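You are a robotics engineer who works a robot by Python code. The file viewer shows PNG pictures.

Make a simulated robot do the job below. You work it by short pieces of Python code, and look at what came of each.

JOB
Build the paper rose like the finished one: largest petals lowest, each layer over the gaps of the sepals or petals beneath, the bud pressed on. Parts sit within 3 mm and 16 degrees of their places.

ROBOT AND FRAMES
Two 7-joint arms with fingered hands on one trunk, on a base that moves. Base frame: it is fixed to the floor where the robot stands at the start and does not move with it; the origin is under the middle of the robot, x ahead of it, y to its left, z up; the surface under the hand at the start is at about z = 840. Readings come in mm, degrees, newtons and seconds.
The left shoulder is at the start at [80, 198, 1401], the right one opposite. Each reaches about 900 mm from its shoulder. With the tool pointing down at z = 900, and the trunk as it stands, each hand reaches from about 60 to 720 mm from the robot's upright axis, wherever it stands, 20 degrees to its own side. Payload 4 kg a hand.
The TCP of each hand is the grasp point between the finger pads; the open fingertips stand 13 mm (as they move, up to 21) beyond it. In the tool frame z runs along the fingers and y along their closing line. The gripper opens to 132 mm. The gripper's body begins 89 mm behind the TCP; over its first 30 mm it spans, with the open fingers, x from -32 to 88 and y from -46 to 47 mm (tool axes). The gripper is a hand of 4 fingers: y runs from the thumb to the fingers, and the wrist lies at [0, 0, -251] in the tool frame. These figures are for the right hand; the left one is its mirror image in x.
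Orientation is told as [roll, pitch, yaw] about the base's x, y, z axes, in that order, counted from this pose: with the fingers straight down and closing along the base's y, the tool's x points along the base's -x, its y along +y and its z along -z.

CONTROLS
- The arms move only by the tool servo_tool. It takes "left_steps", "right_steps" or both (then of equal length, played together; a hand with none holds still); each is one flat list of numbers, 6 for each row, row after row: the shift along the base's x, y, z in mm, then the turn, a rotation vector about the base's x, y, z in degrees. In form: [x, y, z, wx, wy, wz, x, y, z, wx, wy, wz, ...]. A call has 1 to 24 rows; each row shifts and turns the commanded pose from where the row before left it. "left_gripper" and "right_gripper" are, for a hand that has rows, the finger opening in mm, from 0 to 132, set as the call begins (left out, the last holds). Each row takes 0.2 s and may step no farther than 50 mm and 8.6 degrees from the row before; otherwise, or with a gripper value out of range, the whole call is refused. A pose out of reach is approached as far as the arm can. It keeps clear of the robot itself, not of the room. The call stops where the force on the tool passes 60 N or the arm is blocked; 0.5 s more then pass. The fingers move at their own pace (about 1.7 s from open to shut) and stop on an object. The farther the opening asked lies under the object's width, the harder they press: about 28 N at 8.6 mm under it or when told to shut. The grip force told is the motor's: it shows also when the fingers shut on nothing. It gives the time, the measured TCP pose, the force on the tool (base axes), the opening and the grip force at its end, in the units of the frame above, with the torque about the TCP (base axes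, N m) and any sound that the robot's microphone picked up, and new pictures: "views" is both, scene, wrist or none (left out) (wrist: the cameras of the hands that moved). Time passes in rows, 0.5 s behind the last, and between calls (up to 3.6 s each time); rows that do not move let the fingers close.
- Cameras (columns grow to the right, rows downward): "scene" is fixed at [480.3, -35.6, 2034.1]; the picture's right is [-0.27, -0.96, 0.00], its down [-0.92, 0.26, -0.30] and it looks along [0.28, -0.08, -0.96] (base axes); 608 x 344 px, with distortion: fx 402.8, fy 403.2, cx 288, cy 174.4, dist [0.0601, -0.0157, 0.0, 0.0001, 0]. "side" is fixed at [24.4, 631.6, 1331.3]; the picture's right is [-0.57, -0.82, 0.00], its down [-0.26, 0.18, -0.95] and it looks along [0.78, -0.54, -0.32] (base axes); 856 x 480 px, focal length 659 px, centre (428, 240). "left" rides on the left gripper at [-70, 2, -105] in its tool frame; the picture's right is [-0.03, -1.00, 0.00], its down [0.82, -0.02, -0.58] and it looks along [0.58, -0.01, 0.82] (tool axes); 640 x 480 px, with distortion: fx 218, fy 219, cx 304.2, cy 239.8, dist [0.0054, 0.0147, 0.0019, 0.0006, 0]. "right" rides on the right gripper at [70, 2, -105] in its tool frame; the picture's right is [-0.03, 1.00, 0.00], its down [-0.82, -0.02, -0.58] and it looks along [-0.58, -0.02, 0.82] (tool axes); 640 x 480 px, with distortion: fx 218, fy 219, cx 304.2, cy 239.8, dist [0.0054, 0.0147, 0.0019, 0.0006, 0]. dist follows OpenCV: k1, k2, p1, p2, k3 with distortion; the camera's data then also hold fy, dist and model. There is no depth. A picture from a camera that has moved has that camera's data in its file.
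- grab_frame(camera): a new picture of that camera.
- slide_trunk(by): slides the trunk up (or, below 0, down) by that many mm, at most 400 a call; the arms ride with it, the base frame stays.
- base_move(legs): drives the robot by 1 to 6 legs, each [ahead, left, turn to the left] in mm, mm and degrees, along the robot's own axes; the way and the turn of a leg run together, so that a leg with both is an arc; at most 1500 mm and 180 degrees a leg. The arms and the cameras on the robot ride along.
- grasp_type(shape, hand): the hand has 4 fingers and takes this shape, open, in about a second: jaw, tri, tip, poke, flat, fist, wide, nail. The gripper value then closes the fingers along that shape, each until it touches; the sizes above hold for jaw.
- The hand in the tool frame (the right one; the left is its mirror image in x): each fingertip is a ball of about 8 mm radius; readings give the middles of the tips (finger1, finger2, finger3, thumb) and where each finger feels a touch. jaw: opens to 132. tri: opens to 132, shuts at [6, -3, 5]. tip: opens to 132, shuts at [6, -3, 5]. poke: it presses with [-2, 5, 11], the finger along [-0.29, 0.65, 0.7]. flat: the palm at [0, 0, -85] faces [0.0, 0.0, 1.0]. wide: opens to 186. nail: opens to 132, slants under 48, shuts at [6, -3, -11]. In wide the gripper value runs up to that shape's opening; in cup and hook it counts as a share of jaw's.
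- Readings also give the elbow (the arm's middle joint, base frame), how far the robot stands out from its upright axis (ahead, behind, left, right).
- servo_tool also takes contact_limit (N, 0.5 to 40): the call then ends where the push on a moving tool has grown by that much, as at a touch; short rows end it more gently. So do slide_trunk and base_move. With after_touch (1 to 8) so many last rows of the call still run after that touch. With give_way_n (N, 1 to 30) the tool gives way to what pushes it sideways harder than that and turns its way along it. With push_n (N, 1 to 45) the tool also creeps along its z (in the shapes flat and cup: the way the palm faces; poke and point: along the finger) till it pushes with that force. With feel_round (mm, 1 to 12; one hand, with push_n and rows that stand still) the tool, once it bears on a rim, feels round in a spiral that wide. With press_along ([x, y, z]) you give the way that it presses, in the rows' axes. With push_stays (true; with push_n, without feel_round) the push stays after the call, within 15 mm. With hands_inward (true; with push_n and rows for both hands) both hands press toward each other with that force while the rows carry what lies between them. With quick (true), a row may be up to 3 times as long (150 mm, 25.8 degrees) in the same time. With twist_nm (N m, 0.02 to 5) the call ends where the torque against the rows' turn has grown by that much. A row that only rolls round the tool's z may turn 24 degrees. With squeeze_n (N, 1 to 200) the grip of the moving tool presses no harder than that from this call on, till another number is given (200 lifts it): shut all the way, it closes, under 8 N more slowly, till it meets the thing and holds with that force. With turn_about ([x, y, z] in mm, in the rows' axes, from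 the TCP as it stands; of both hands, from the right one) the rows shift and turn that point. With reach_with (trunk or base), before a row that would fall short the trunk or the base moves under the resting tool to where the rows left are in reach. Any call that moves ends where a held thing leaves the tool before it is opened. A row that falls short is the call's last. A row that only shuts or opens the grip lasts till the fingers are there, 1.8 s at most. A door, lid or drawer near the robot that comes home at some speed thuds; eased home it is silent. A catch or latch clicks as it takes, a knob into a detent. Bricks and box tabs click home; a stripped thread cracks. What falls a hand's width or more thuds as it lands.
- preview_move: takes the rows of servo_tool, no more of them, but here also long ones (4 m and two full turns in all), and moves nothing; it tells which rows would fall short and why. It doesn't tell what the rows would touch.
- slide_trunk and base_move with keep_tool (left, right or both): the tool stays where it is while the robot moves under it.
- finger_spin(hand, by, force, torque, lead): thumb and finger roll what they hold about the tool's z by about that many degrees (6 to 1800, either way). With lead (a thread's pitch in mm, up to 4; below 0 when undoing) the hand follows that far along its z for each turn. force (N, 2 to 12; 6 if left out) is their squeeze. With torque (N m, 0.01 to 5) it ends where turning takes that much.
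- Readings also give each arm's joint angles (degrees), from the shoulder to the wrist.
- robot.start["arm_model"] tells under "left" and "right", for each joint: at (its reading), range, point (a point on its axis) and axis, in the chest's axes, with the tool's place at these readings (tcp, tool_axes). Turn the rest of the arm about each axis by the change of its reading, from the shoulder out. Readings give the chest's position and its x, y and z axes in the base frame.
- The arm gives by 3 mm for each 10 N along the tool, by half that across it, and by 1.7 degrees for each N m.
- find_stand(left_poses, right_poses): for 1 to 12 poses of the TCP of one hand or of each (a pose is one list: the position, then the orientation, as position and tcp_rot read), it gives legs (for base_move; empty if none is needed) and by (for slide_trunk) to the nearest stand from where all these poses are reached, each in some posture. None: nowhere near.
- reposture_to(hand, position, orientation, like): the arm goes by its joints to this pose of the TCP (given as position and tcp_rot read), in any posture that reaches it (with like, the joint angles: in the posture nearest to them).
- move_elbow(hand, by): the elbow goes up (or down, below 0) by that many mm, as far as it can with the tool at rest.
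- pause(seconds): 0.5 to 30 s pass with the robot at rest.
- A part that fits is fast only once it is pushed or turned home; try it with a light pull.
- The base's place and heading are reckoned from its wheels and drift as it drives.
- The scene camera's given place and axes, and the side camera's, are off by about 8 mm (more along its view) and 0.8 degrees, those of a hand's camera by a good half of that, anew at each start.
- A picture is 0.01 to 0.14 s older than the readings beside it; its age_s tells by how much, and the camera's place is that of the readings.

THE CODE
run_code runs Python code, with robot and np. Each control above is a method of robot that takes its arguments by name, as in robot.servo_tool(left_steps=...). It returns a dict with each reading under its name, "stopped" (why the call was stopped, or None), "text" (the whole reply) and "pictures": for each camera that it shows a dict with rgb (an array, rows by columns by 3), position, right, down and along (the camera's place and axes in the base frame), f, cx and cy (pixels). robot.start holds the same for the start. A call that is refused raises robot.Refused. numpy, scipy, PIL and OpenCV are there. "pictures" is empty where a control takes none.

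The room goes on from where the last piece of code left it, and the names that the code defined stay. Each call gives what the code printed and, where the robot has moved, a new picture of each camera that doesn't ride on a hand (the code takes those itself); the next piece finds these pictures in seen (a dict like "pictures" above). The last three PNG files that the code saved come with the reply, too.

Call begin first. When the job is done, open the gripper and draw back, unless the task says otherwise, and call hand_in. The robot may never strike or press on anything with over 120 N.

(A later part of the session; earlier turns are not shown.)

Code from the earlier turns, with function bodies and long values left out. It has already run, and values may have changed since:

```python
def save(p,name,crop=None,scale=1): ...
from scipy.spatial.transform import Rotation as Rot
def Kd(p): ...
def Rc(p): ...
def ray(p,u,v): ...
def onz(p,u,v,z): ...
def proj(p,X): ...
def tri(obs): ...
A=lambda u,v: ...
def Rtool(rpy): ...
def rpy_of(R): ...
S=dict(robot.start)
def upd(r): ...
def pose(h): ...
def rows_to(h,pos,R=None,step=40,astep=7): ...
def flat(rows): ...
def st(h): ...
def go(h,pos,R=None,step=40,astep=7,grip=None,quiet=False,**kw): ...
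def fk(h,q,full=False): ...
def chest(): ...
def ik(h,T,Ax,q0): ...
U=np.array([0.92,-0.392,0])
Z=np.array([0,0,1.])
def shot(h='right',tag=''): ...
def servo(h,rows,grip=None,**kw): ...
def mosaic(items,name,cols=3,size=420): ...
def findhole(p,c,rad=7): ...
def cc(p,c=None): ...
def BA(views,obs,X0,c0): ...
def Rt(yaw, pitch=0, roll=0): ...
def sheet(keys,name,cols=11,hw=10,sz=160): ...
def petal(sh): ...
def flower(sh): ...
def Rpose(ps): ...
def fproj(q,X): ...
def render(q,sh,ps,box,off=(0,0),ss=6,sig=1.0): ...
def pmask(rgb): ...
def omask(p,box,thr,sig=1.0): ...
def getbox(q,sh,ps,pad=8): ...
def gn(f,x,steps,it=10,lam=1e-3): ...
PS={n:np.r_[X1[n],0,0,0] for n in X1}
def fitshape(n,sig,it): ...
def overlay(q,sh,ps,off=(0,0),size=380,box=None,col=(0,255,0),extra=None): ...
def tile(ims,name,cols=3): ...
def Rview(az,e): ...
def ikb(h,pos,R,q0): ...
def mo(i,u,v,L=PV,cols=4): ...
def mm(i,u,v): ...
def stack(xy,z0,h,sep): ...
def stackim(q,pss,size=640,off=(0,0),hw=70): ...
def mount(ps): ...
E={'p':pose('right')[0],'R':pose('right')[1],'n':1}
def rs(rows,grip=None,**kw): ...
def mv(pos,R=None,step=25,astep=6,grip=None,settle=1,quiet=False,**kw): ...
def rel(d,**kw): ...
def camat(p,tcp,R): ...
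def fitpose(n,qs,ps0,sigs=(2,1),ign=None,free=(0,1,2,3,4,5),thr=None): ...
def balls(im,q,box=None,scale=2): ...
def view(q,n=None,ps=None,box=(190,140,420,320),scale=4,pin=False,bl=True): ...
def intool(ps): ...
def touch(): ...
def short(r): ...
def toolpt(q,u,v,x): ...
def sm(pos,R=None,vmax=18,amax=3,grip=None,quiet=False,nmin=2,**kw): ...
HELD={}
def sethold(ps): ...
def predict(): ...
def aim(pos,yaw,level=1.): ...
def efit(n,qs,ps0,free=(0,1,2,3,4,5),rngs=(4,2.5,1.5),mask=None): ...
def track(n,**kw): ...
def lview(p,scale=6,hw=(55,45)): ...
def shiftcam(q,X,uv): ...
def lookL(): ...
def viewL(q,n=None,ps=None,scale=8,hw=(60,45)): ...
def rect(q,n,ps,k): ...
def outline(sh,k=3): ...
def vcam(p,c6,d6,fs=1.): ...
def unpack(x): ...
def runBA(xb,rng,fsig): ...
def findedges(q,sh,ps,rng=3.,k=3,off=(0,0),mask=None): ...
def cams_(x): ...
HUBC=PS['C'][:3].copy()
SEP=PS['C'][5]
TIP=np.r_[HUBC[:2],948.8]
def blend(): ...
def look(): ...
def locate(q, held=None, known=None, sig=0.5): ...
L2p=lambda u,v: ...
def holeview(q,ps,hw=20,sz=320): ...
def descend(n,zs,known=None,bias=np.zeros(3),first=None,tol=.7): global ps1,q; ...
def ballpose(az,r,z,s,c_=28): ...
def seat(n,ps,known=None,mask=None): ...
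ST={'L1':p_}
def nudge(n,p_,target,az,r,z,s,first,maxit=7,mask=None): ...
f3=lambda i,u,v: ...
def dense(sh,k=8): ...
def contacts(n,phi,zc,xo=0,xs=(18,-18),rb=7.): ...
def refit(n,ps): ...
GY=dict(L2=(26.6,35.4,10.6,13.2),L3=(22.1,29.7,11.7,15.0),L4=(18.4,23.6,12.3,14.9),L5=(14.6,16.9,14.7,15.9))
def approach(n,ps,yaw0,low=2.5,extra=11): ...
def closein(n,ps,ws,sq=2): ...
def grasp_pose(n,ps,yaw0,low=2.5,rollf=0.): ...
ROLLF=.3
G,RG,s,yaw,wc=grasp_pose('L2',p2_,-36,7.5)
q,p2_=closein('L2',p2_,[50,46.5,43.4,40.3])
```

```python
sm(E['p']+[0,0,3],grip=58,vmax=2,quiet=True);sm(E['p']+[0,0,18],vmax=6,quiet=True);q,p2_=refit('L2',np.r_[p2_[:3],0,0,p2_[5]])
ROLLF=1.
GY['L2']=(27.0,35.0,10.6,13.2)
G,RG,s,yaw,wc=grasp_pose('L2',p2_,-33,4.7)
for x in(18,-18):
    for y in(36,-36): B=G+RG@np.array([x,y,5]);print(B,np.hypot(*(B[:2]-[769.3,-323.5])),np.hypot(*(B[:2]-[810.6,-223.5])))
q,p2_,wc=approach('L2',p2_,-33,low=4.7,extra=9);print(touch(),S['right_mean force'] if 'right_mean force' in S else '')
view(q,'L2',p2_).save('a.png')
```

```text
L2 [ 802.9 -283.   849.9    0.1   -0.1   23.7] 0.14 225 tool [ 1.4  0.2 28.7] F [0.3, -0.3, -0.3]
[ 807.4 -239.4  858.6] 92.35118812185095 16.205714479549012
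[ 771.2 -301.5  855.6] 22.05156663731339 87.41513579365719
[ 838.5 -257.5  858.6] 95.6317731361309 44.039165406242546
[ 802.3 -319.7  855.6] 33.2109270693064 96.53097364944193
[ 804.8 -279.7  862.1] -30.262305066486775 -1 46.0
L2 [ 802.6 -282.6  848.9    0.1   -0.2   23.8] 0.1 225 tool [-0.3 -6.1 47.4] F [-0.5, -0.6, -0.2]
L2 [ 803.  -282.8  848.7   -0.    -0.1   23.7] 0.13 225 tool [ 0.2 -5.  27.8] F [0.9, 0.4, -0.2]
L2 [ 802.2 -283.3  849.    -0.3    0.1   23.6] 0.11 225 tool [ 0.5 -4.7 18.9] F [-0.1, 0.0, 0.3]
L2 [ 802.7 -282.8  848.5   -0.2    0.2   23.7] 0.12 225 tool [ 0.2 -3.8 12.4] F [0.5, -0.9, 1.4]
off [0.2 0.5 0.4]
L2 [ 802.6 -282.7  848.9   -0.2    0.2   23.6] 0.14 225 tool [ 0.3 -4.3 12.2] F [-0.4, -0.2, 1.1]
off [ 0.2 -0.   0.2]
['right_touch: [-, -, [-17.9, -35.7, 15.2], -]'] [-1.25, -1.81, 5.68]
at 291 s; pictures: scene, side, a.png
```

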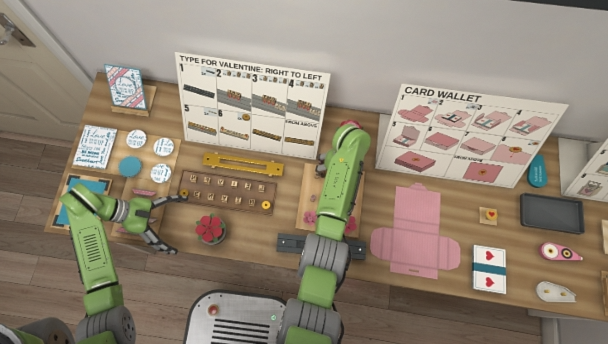

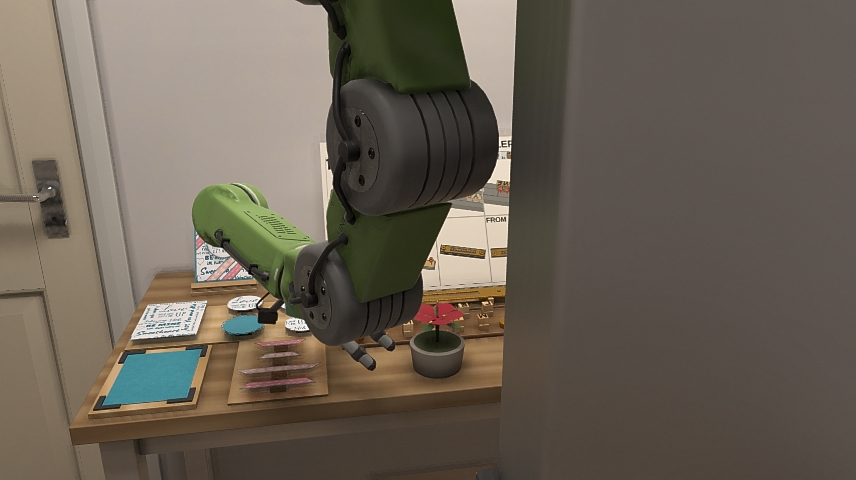

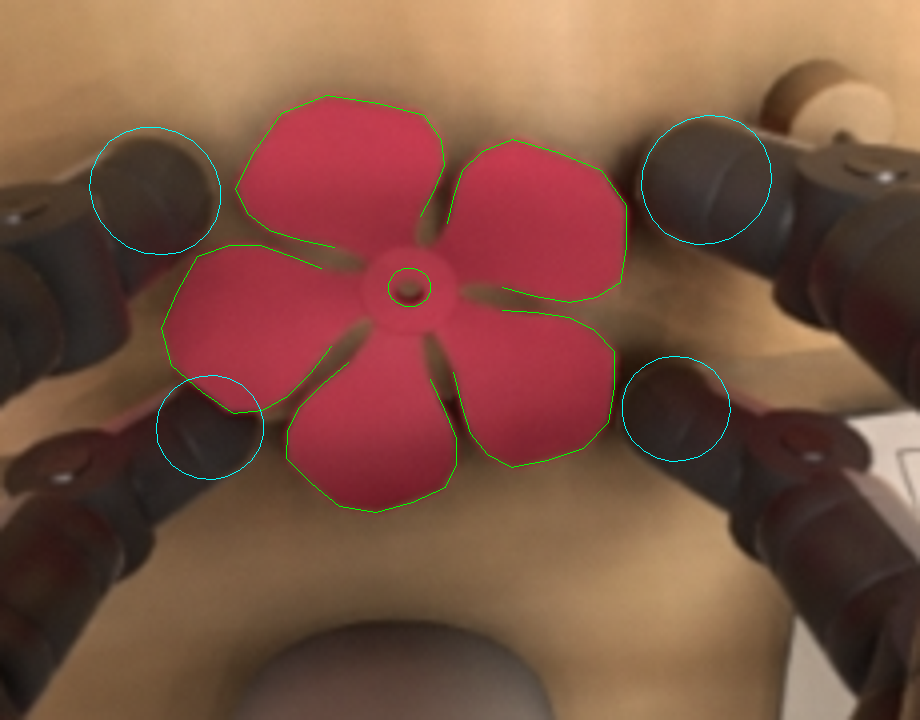

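```python
rs([[0,0,.25,0,0,0]]*2+[[0]*6]);print(touch())
q,p2_=closein('L2',p2_,[49.5,46.4,43.3,40.2]);print(S['right_fingertips'])
```

```text
['right_touch: [-, -, [-18.1, -36.4, 14.9], -]']
L2 [ 803.8 -282.   849.7    2.2   -1.1   22.3] 0.14 225 tool [-0.3 -3.1 11.9] F [-0.4, -1.2, 2.5]
   w 49.5 48.9 0.0 [-0.39, -0.38, 2.06] ['right_touch: [-, -, [-17.7, -33.1, 14.5], -]']
L2 [ 804.7 -279.5  850.3    6.8   -4.    24. ] 0.13 224 tool [ 0.2 -0.4 11.4] F [0.4, -0.5, 2.3]
   w 46.4 46.8 0.0 [-0.32, -0.06, 1.85] ['right_touch: [-, -, [-16.9, -31.0, 13.8], -]']
[[18.2, 31.0, 4.6], [-18.3, 31.4, 5.0], [-18.1, -30.9, 5.8], [18.9, -31.7, 5.3]]
at 294 s; pictures: scene, side, a.png
```

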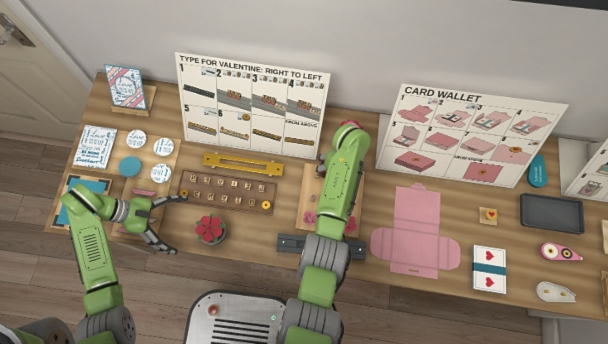

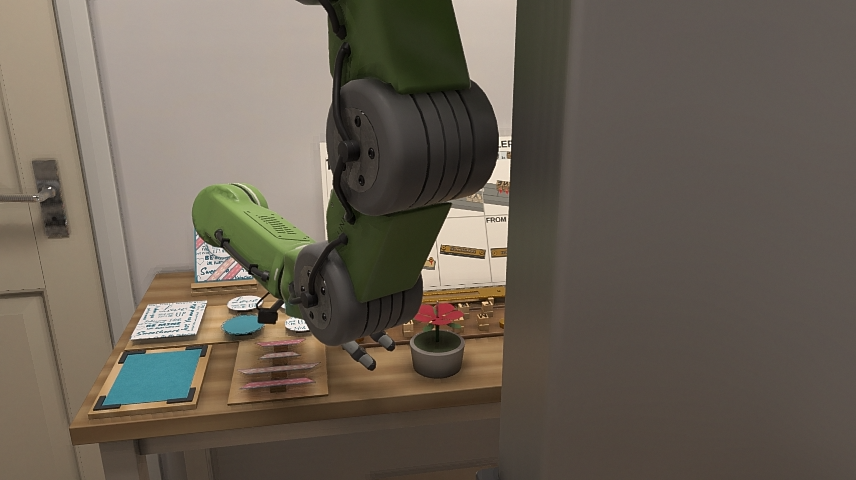

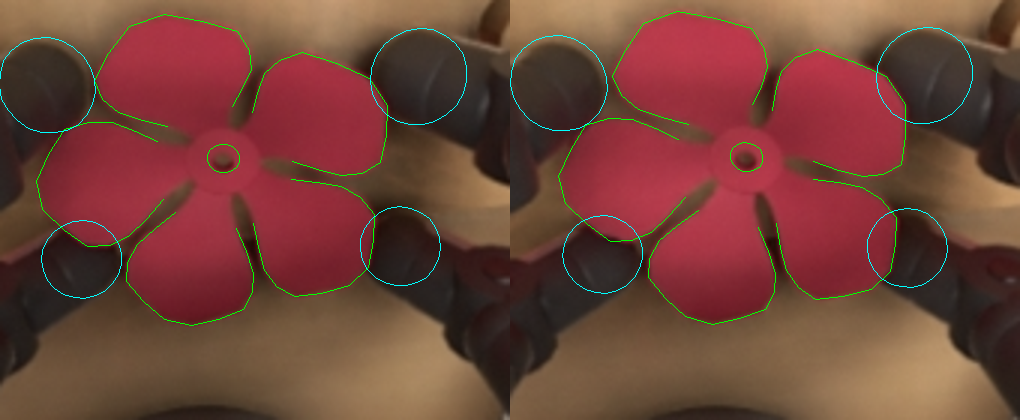

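```python
sm(E['p']+[0,0,2],grip=57,vmax=2,quiet=True);sm(E['p']+[0,0,18],vmax=6,quiet=True);q,p2_=refit('L2',np.r_[p2_[:3],0,0,p2_[5]])
GY['L2']=(26.8,35.4,10.6,13.2)
q,p2_,wc=approach('L2',p2_,-33,low=2.6,extra=9);print(touch())
q,p2_=closein('L2',p2_,[51.2,48],sq=1);print(S['right_fingertips'])
```

```text
L2 [ 804.9 -278.8  848.7   -0.1   -0.    24. ] 0.11 225 tool [ 0.  -0.8 31.8] F [-0.4, 0.2, 0.6]
[ 806.9 -275.2  863. ] -30.02227950993767 -1 46.2
L2 [ 805.2 -279.4  848.3    0.1   -0.3   24. ] 0.1 225 tool [-0.6 -6.2 49.5] F [-0.2, 0.4, 1.0]
L2 [ 804.9 -278.7  848.7    0.2   -0.1   24.1] 0.11 225 tool [ 0.8 -5.4 29.6] F [0.1, -0.1, -0.1]
L2 [ 805.  -278.8  848.9   -0.3    0.    24. ] 0.13 225 tool [-0.8 -4.7 20.3] F [-0.1, 0.8, 0.3]
L2 [ 804.2 -279.   848.    -0.1    0.2   23.9] 0.11 225 tool [ 1.2 -5.4 15.5] F [0.7, -0.2, 1.8]
off [ 1.3 -0.7  1.4]
L2 [ 804.8 -278.7  848.9   -0.3    0.2   24. ] 0.14 225 tool [-0.4 -4.  13.3] F [-0.5, -1.1, 0.8]
off [-0.3  0.7 -0.8]
['right_touch: [[20.0, 41.5, 8.0], -, -, -]']
L2 [ 804.4 -279.   849.3   -0.2    0.2   24. ] 0.11 225 tool [-0.2 -4.4 13.1] F [-0.2, -0.3, 0.5]
   w 51.2 51.1 0.0 [0.08, -0.05, 0.36] []
L2 [ 804.4 -279.1  849.9   -0.5   -1.9   23.9] 0.13 223 tool [-0.2 -4.4 12.4] F [-0.7, 0.6, 0.3]
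   w 48 48.6 0.0 [0.1, -0.08, -0.07] []
[[17.9, 32.4, 5.3], [-17.4, 32.4, 5.1], [-17.7, -31.8, 4.9], [19.1, -31.2, 5.1]]
at 303 s; pictures: scene, side, a.png
```

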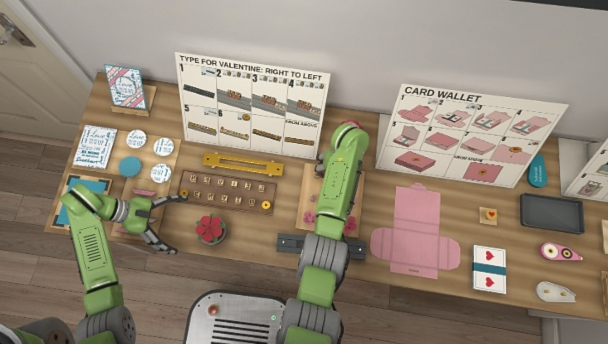

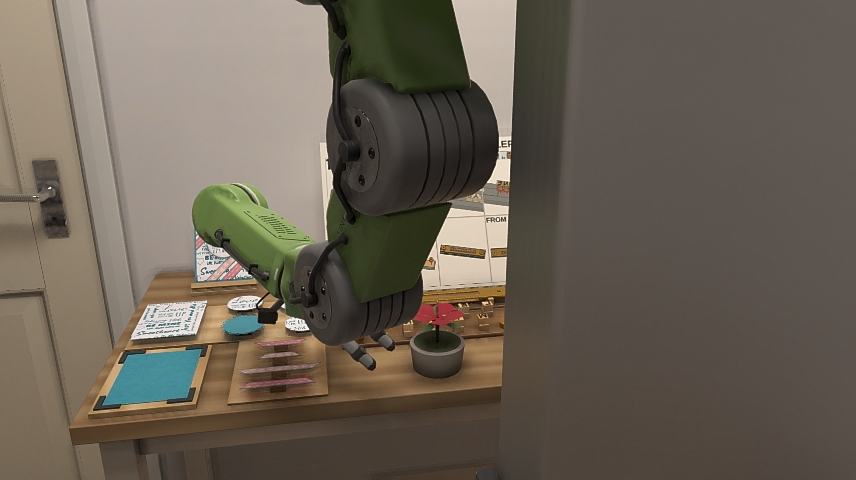

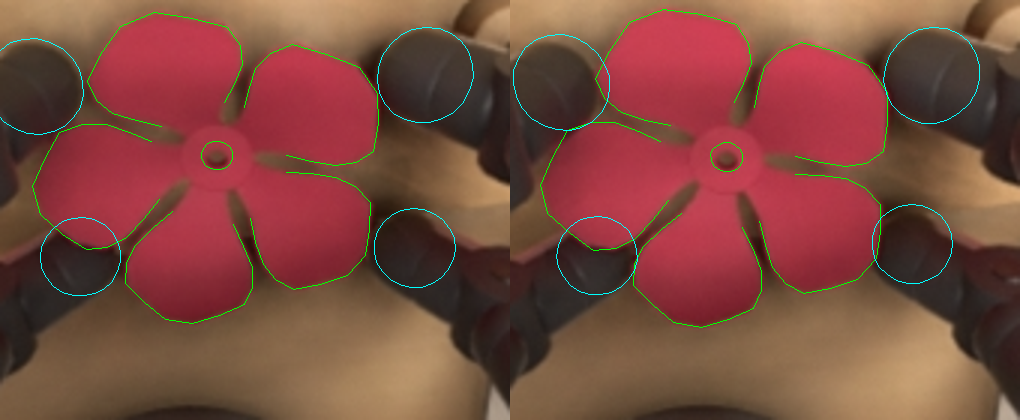

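```python
q,p2_=closein('L2',p2_,[44.9,41.8],sq=1);print(S['right_fingertips'])
```

```text
L2 [ 807.1 -279.1  855.     0.1   -9.3   23.4] 0.13 223 tool [-2.6 -2.8  7.4] F [0.2, -0.3, 0.2]
   w 44.9 42.6 0.5 [0.13, -0.13, 0.05] []
[[18.7, 29.5, 5.8], [-18.6, 28.9, 5.0], [-18.3, -28.7, 4.8], [18.9, -29.6, 5.0]]
at 304 s; pictures: scene, side, a.png
```

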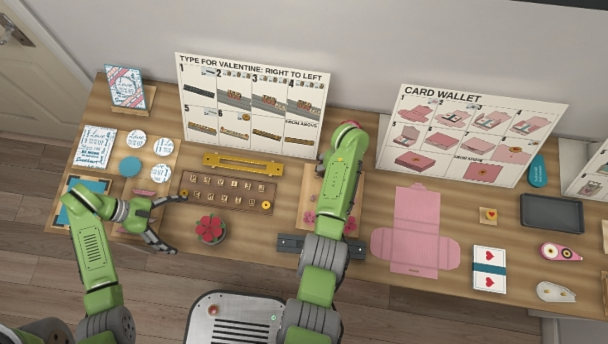

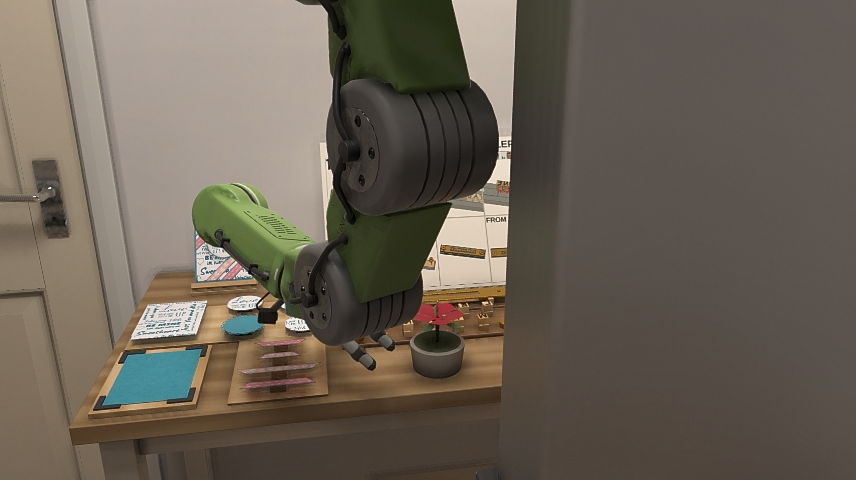

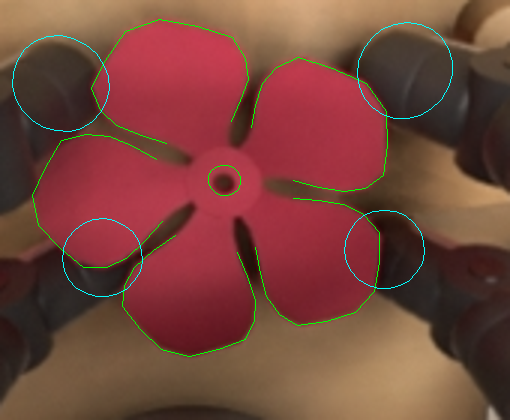

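```python
rs([[0]*6]*3,grip=41.8,squeeze_n=1);q,ps1=track('L2');print(S['right_grip_width'])
sm(E['p']+[0,0,6],vmax=2,quiet=True);q,ps1=track('L2');print(S['right_grip_width'])
upd(robot.pause(seconds=2));q,ps1=track('L2');print(S['right_grip_width'],S['right_grip_force'])
view(q,'L2',ps1).save('a.png')
```

```text
304.6 L2 pose [ 807.5 -278.6  855.1    1.    -8.5   22.5] in tool [-2.7 -2.2  7.3] moved [-0.1  0.6 -0.1] 1.6 err 0.14 225
42.0
306.2 L2 pose [ 807.5 -278.2  860.5    1.1   -8.3   22.4] in tool [-2.7 -2.2  7.3] moved [-0.   0.1  0.1] 0.2 err 0.14 225
42.0
308.2 L2 pose [ 807.5 -278.2  860.5    1.1   -8.3   22.4] in tool [-2.7 -2.2  7.3] moved [ 0. -0. -0.] 0.1 err 0.14 225
42.0 0.0
at 308 s; pictures: scene, side, a.png
```

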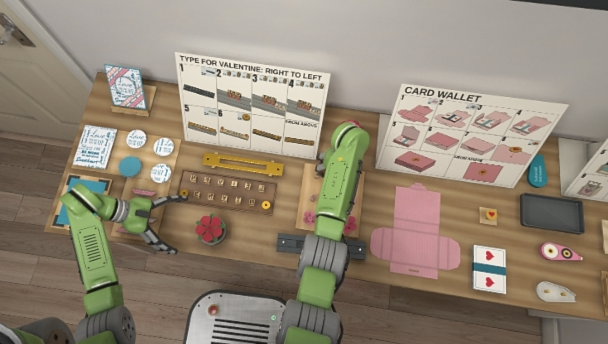

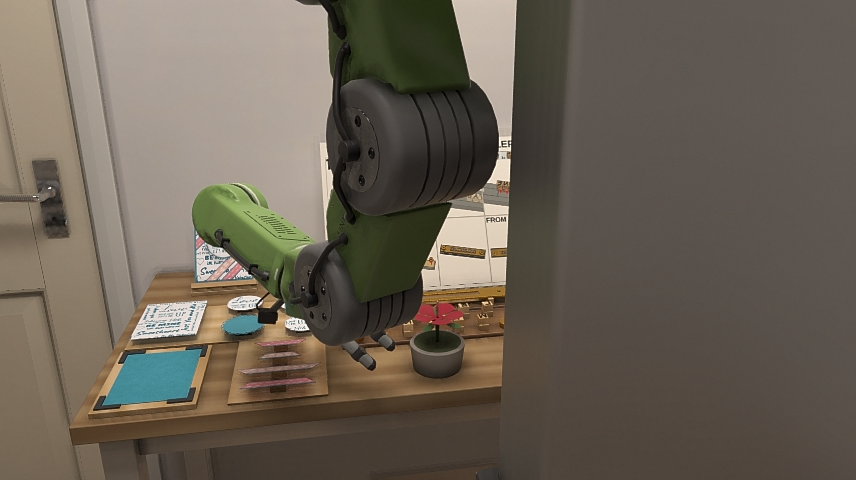

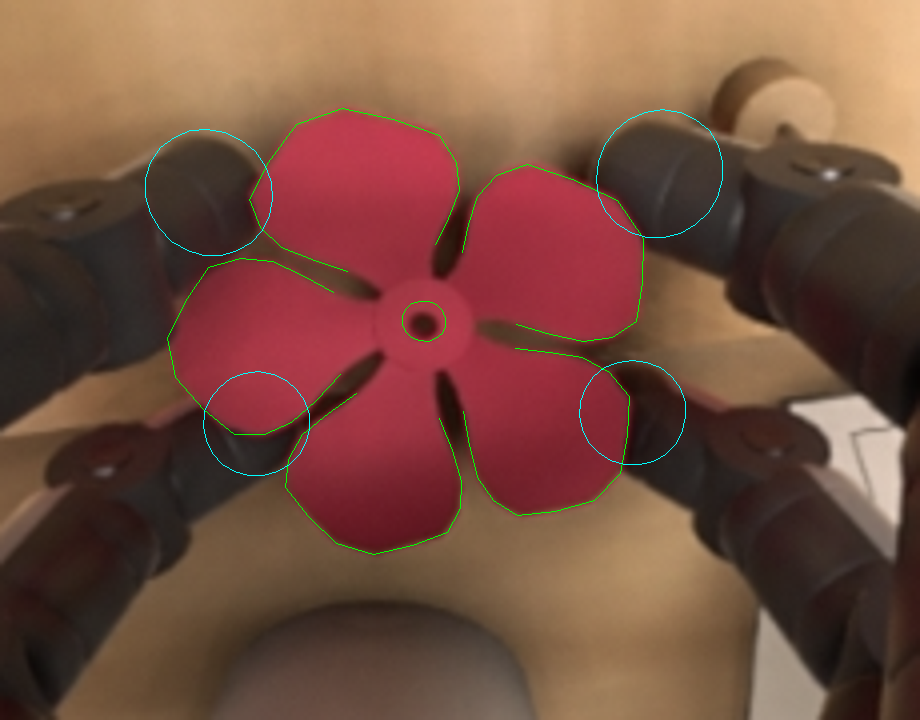

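```python
def carry(n,yaw,known):
    global q,ps1
    cur=predict();yaw=cur[5]+(yaw-cur[5]+36)%72-36 if abs(yaw)<1000 and CARRYMOD else yaw
    t0=HELD['t'].copy()
    sm(*aim(cur[:3]+[0,0,20],cur[5],level=.1),vmax=5,quiet=True);q,ps1=track(n)
    for pos,y,lv,v in[(np.r_[cur[:2]*.8+np.array([740,-100])*.2,945],cur[5],.4,12),([755,-60,965],(cur[5]+yaw)/2,.4,18),(np.r_[TIP[:2],0]+U*48+Z*978,yaw,.7,18)]:
        if np.linalg.norm(HELD['t']-t0)>2.5: print('slipping');return False
        sm(*aim(pos,y,level=lv),vmax=v,quiet=True);q,ps1=track(n)
    print(rpy_of(E['R']),'scene shift',locate(q,(n,ps1),known,sig=3));return True
CARRYMOD=True
ST['L1'][:3]=HUBC+[-.4,0,4.3]
KN=[('C',PS['C']),('L1',ST['L1'])]
carry('L2',SEP,KN)
im=view(q,'L2',ps1,box=(190,20,420,320),scale=3,pin=True);im.save('a.png');viewL(lookL(),'L2',ps1).save('b.png')
```

```text
310.3 L2 pose [ 807.8 -278.6  880.4    1.1   -8.    22.4] in tool [-2.8 -2.2  7.4] moved [-0.1 -0.   0.1] 0.2 err 0.15 224
312.8 L2 pose [ 792.1 -242.3  944.6    1.6    1.5   22.5] in tool [-1.4 -2.7  8.1] moved [ 1.4 -0.5  0.7] 6.3 err 0.18 220
316.6 L2 pose [755.  -59.4 965.5   0.5   0.7  35.1] in tool [-1.3 -2.5  8.3] moved [0.1 0.2 0.1] 0.4 err 0.2 219
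320.5 L2 pose [774.1 102.5 978.1   0.1   0.5  48.8] in tool [-1.3 -2.5  8.1] moved [ 0.   0.  -0.1] 0.2 err 0.2 214
[-0.6  1.7 -3.8] scene shift (array([ 0.4, -0.1, -1. ]), 263)
at 321 s; pictures: scene, side, a.png, b.png
```

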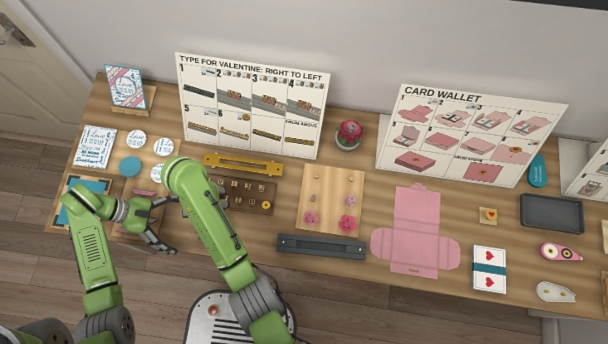

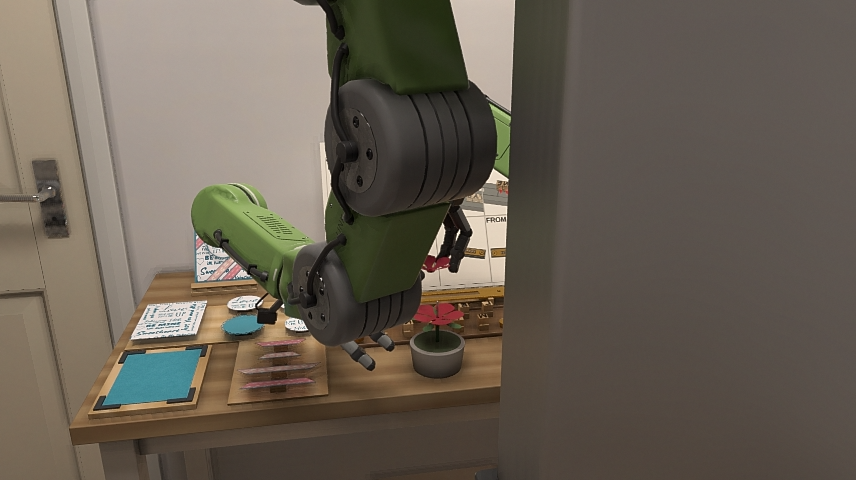

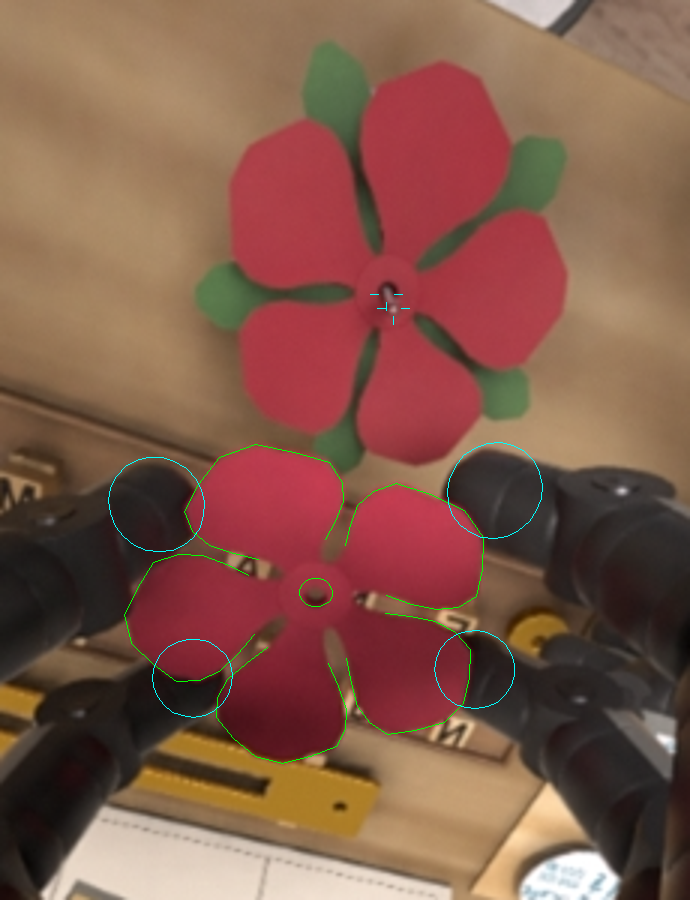

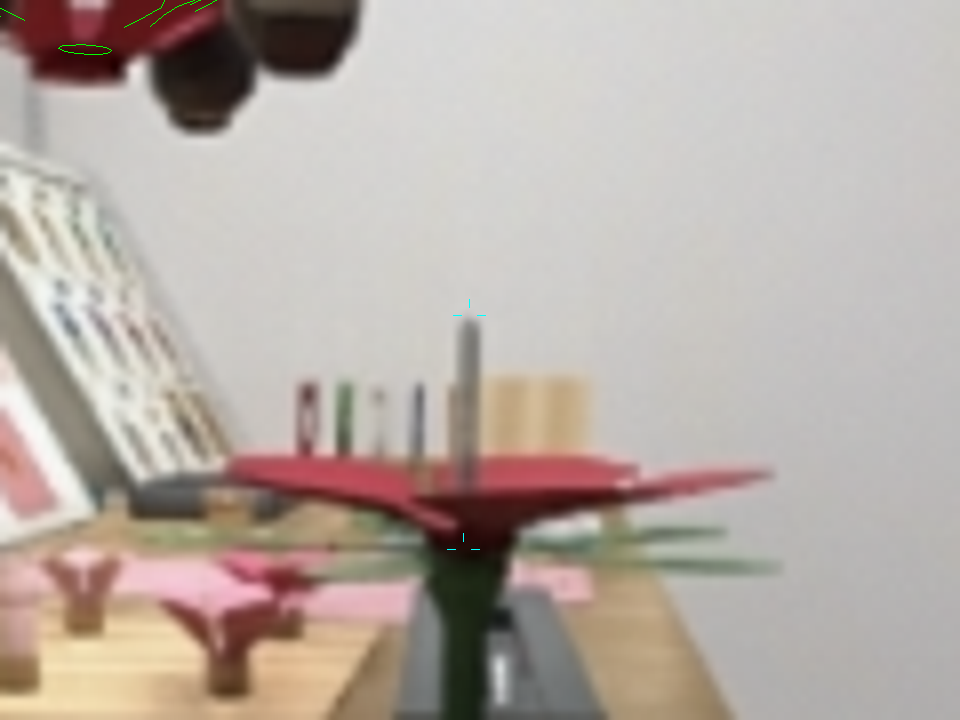

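```python
def track(n,coarse=False,**kw):
    q=look();ps_=predict()
    if coarse: ps_,e=fitpose(n,[q],ps_,sigs=(2,))
    ps_,e,cnt=efit(n,[q],ps_,**kw);t0=HELD['t'].copy();R0_=HELD['R'].copy();sethold(ps_)
    print(S['t'],n,'pose',ps_,'in tool',HELD['t'],'moved',HELD['t']-t0,round(np.degrees(Rot.from_matrix(HELD['R']@R0_.T).magnitude()),1),'err',round(float(e),2),cnt);return q,ps_
BIAS=np.array([.55,0,-1])
sm(*aim(np.r_[TIP[:2]-BIAS[:2],966],SEP,level=1),vmax=8,quiet=True);q,ps1=track('L2')
descend('L2',[960,956,953.5],KN,BIAS)
```

```text
322.8 L2 pose [729.3 121.4 965.4   0.1   0.1  48.8] in tool [-1.4 -2.5  8.3] moved [-0.1 -0.   0.2] 0.3 err 0.19 218
323.7 L2 pose [729.5 121.6 960.4  -0.1  -0.2  48.7] in tool [-1.4 -2.6  8.3] moved [ 0. -0. -0.] 0.1 err 0.17 216
    hole vs tip [ 0.8 -0.7 11.7] [ 1.1 -0.4 -0.3] 95 F [0.2, 0.3, 0.0] 0.1
324.6 L2 pose [729.1 122.3 955.7  -0.   -0.1  48.8] in tool [-1.4 -2.5  8.3] moved [ 0.  0. -0.] 0.1 err 0.16 219
    hole vs tip [0.2 0.4 7. ] [ 0.9  0.1 -0.3] 75 F [-0.5, 0.2, 0.1] 0.0
325.4 L2 pose [728.6 121.6 953.3  -0.1  -0.1  48.8] in tool [-1.4 -2.5  8.3] moved [-0.  0.  0.] 0.0 err 0.16 217
    hole vs tip [ 0.4 -0.3  4.9] [ 1.5 -0.   0. ] 72 F [-0.1, -0.6, -0.6] 0.1
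at 325 s; pictures: scene, side, a.png, b.png
```

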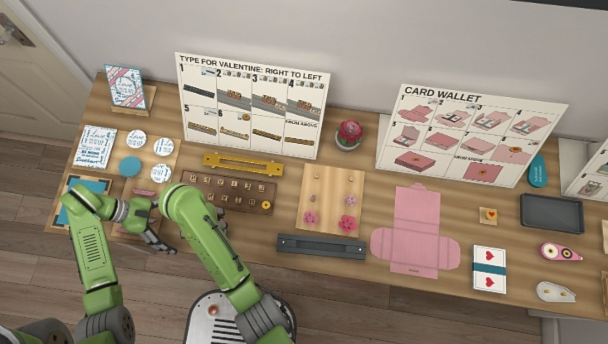

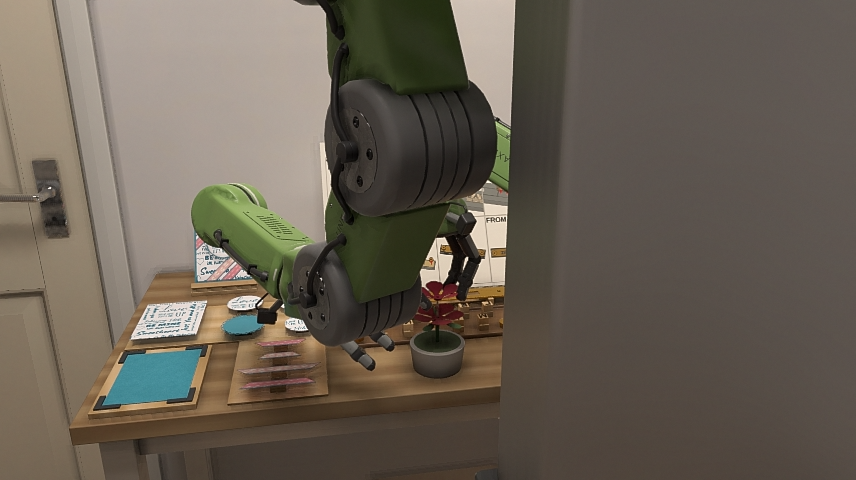

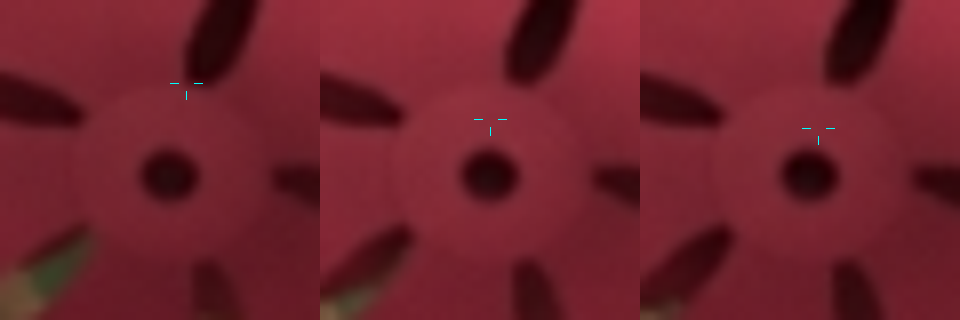

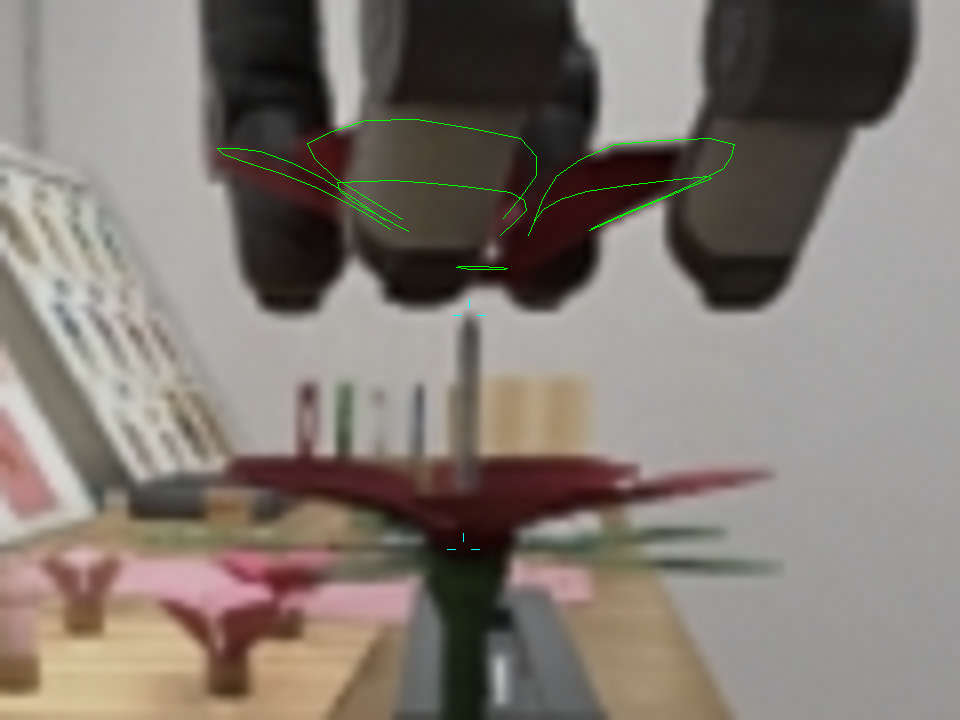

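```python
descend('L2',[951.3,949.3,947.3,945],KN,BIAS,first=[0,.2])
```

```text
326.1 L2 pose [729.3 122.4 951.6  -0.1  -0.1  48.7] in tool [-1.4 -2.5  8.3] moved [ 0.  -0.  -0.1] 0.1 err 0.17 220
    hole vs tip [0.6 0.3 3.1] [ 1.2 -0.2 -0.1] 68 F [-0.9, 0.2, -0.2] 0.1
327.0 L2 pose [728.9 122.4 948.9   0.2  -1.1  48.6] in tool [-1.6 -2.4  8.2] moved [-0.2  0.1 -0.1] 1.2 err 0.17 217
    hole vs tip [-0.3  0.1  0.4] [ 0.6 -0.4 -0.1] 61 F [0.3, 0.1, -0.3] 0.1
327.7 L2 pose [728.5 122.  948.3   0.8  -2.2  48.7] in tool [-1.9 -2.3  8.2] moved [-0.3  0.1 -0. ] 1.1 err 0.18 220
    hole vs tip [-0.  -0.1 -0.3] [ 1.3 -0.3 -0.2] 61 F [-0.1, 0.0, 0.3] 0.1
328.5 L2 pose [729.2 122.  944.6   0.3  -2.   48.6] in tool [-1.9 -2.5  8.1] moved [-0.1 -0.2 -0.1] 0.6 err 0.19 218
    hole vs tip [ 0.3 -0.2 -3.9] [ 0.9 -0.4 -0.1] 59 F [-0.7, 0.4, 0.5] 0.1
at 329 s; pictures: scene, side, a.png, b.png
```

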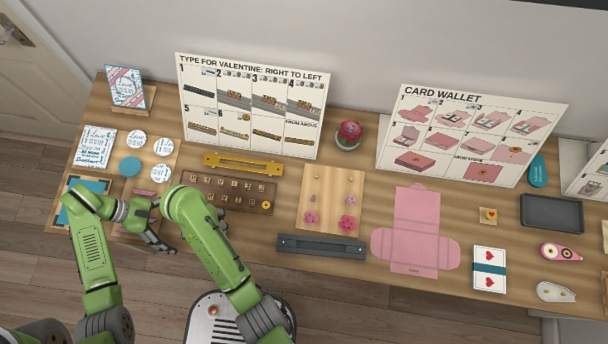

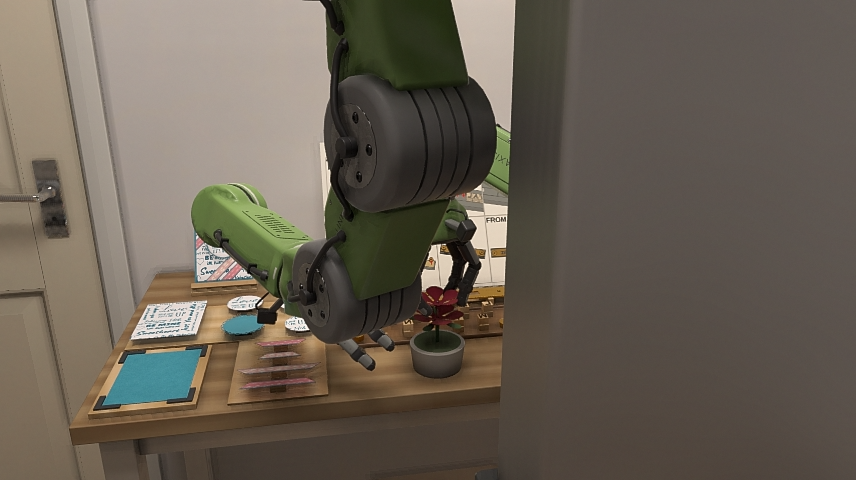

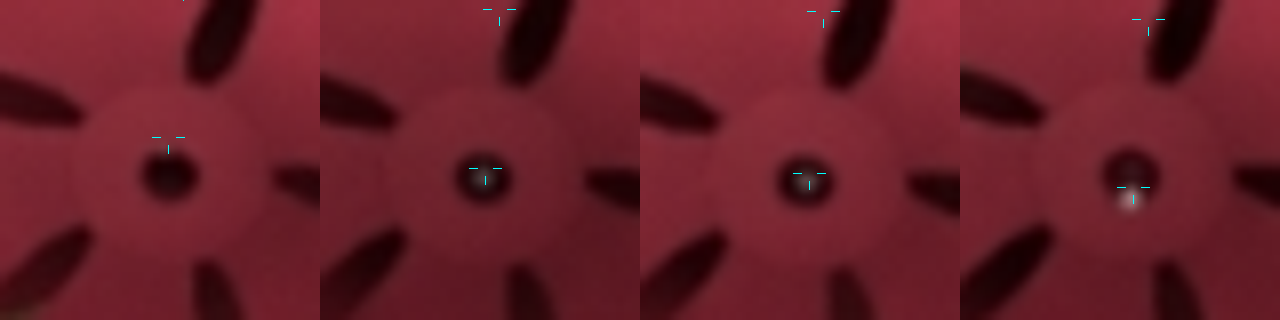

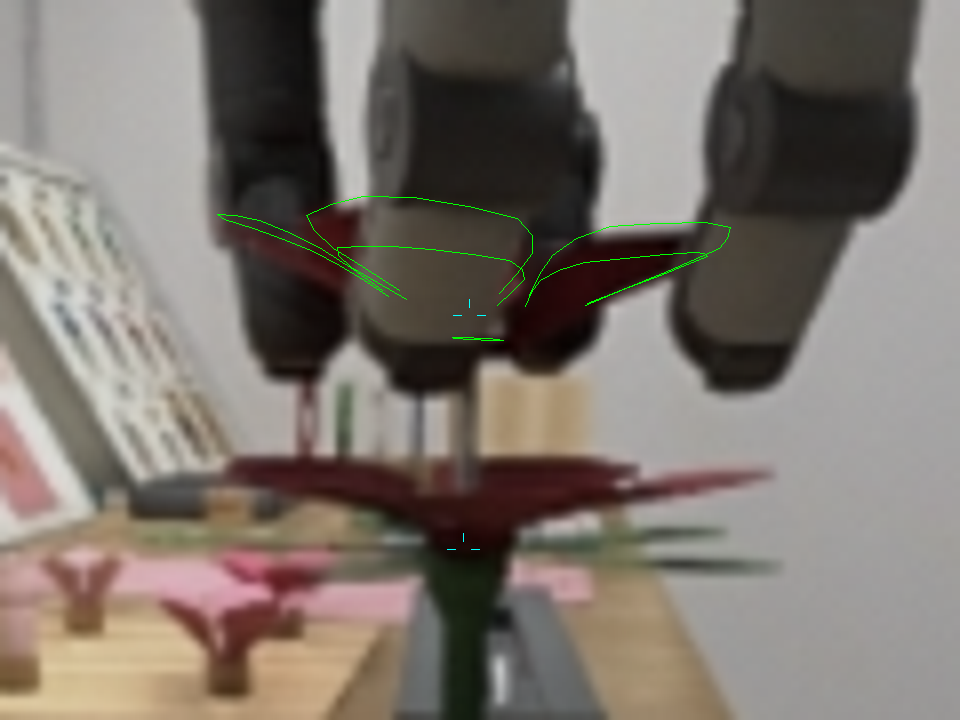

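```python
descend('L2',[941.5,938.3],KN,BIAS,tol=1.5)
rs([[0]*6]*4,grip=62)
def check(n,k,tgt,name='c.png'):
    p_=np.r_[HUBC+[0,0,4*k+.3],0,0,tgt];q=look();best=[]
    for dy in range(-21,22,6):
        a,e,cnt=efit(n,[q],p_+[0,0,0,0,0,dy],free=(0,1,5),rngs=(4,2));best.append((e*200/max(cnt,1),a))
    p_=min(best,key=lambda t:t[0])[1];p_,e,cnt=efit(n,[q],p_);print(n,'seated',p_,'rel',p_[:3]-HUBC,'yaw err',round((p_[5]-tgt+36)%72-36,1),round(e,2),cnt)
    c_=fproj(q,p_[:3]).astype(int);view(q,n,p_,box=(c_[0]-90,max(0,c_[1]-100),c_[0]+90,max(0,c_[1]-100)+180),scale=4,bl=False).save(name);viewL(lookL(),n,p_).save('b.png');return q,p_
sm(E['p']+[0,0,25],vmax=8,quiet=True);sm(np.r_[HUBC[:2]+[35,0],975],Rt(0),quiet=True)
q,p_=check('L2',2,SEP)
```

```text
329.2 L2 pose [729.1 122.4 941.6   0.6  -2.6  48.5] in tool [-2.1 -2.4  8.1] moved [-0.1  0.1  0. ] 0.7 err 0.2 218
    hole vs tip [ 0.5  0.1 -7. ] [ 1.2 -0.4 -0.2] 55 F [-0.6, -0.5, -0.3] 0.1
329.9 L2 pose [729.3 122.5 938.5   0.7  -2.8  48.6] in tool [-2.1 -2.4  8.1] moved [-0.  0. -0.] 0.1 err 0.2 224
    hole vs tip [ 0.5 -0.2 -9.9] [ 1.  -0.9  0. ] 57 F [-0.2, 0.6, -0.4] 0.0
L2 seated [730.6 121.5 925.3  -0.2  -0.1  40.7] rel [ 0.3 -0.4  7. ] yaw err -7.9 0.15 224
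at 334 s; pictures: scene, side, a.png, c.png, b.png
```

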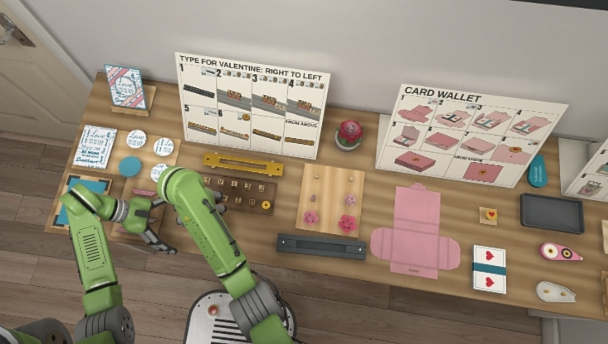

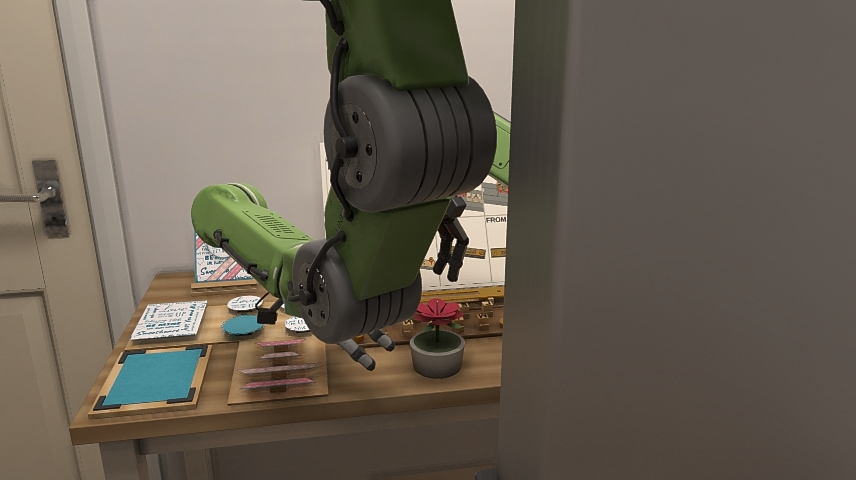

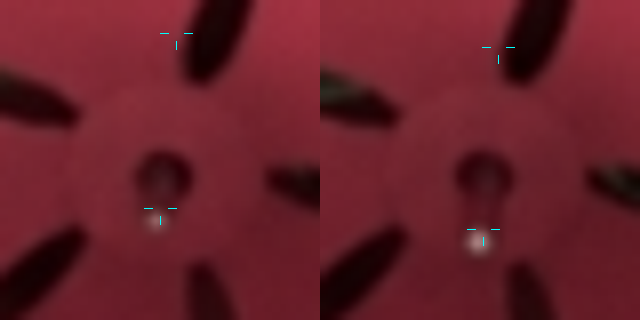

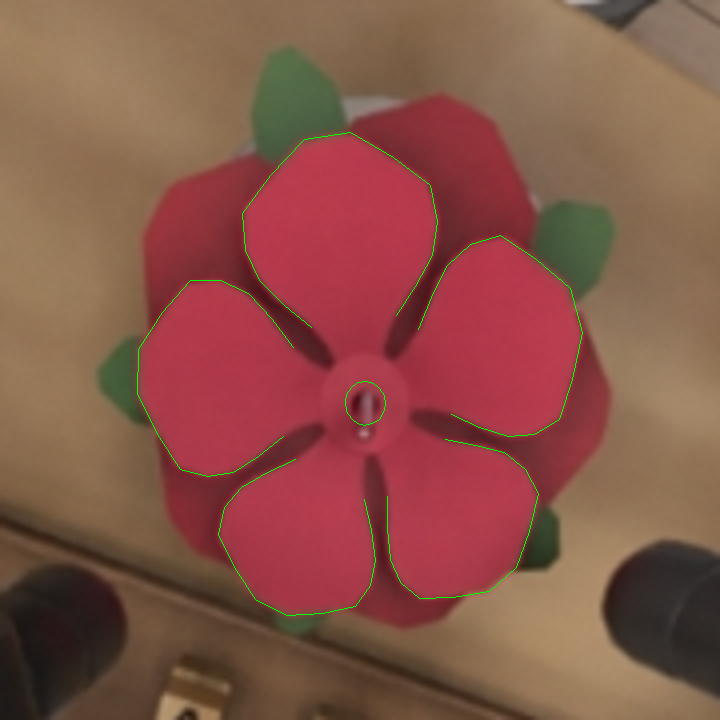

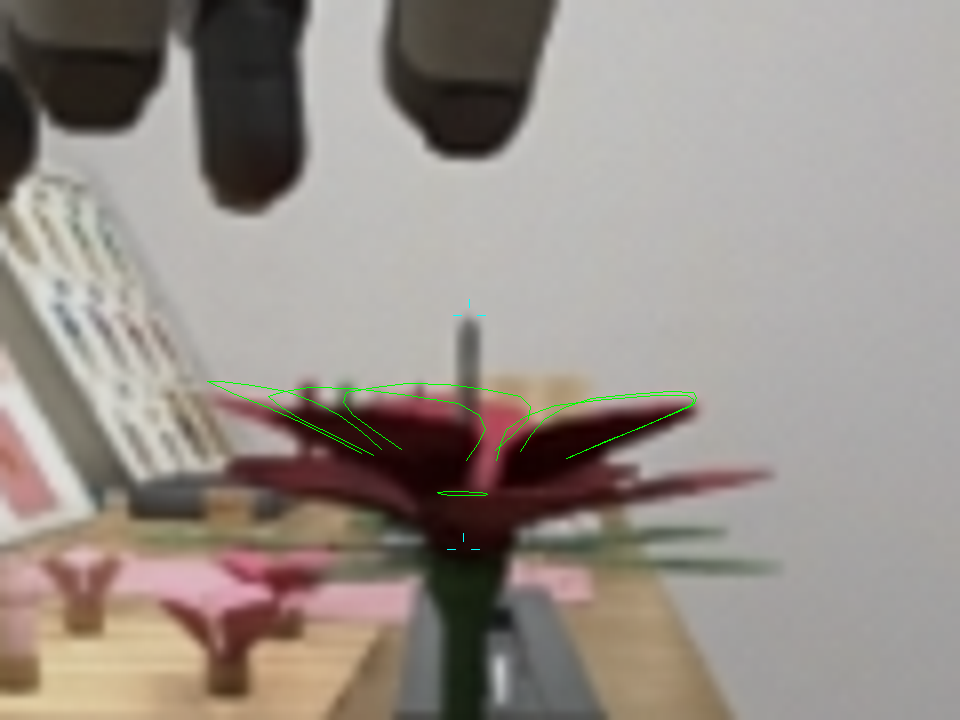

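```python
def fixyaw(n,p_,tgt,r,z,azpref=-10,first=4):
    err=(p_[5]-tgt+36)%72-36;s=1 if err>0 else -1
    az=(p_[5]+36-azpref+36)%72-36+azpref;P_,R_=ballpose(az,r+.7,z,s)
    sm(np.r_[P_[:2],max(E['p'][2],P_[2]+28)],R_,grip=40,amax=5,quiet=True);q,p_=seat(n,p_)
    sm(P_+[0,0,8],R_,vmax=8,quiet=True);sm(P_,R_,vmax=2.5,quiet=True);q,p_=seat(n,p_);print(touch())
    viewL(lookL(),n,p_).save('a.png')
    return nudge(n,p_,tgt,az,r,z,s,first)
q,p_=fixyaw('L2',p_,SEP,32.5,939.3,azpref=0,first=6)
sm(np.r_[HUBC[:2]+[40,0],975],Rt(0),quiet=True);q,p_=check('L2',2,SEP);ST['L2']=p_;print(seat('L1',ST['L1'])[1])
```

```text
L2 at [730.6 121.5 925.5   0.   -0.5  40.7] rel [ 0.3 -0.4  7.2] 0.14 225
L2 at [731.1 121.6 924.4  -0.1  -0.3  40.8] rel [ 0.8 -0.3  6.2] 0.2 219
[]
L2 at [729.3 121.7 924.7  -0.1  -0.2  45.1] rel [-1.  -0.2  6.4] 0.19 221
   ball 10.7 err -3.5 [0.1, 0.0, 0.0]
L2 at [729.  122.2 925.2  -0.1  -0.3  47.2] rel [-1.3  0.3  6.9] 0.19 218
   ball 14.2 err -1.4 [0.1, 0.2, 0.3]
L2 at [729.2 122.2 924.9  -0.   -0.2  47.1] rel [-1.2  0.3  6.6] 0.2 218
   ball 15.6 err -1.5 [-0.5, -0.5, 0.1]
L2 at [729.5 121.7 925.1   0.1  -0.2  48.9] rel [-0.8 -0.2  6.8] 0.18 214
   ball 17.1 err 0.3 [-0.1, 0.6, -0.3]
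L2 at [729.4 121.7 925.4  -0.2  -0.4  48.8] rel [-0.9 -0.2  7.1] 0.15 225
L2 seated [729.6 121.9 925.5   0.2   0.   48.8] rel [-0.7 -0.   7.2] yaw err 0.2 0.14 225
L1 at [729.7 122.3 923.4  -0.2   0.1  84.8] rel [-0.7  0.4  5.1] 0.11 80
[729.7 122.3 923.4  -0.2   0.1  84.8]
at 348 s; pictures: scene, side, a.png, c.png, b.png
```

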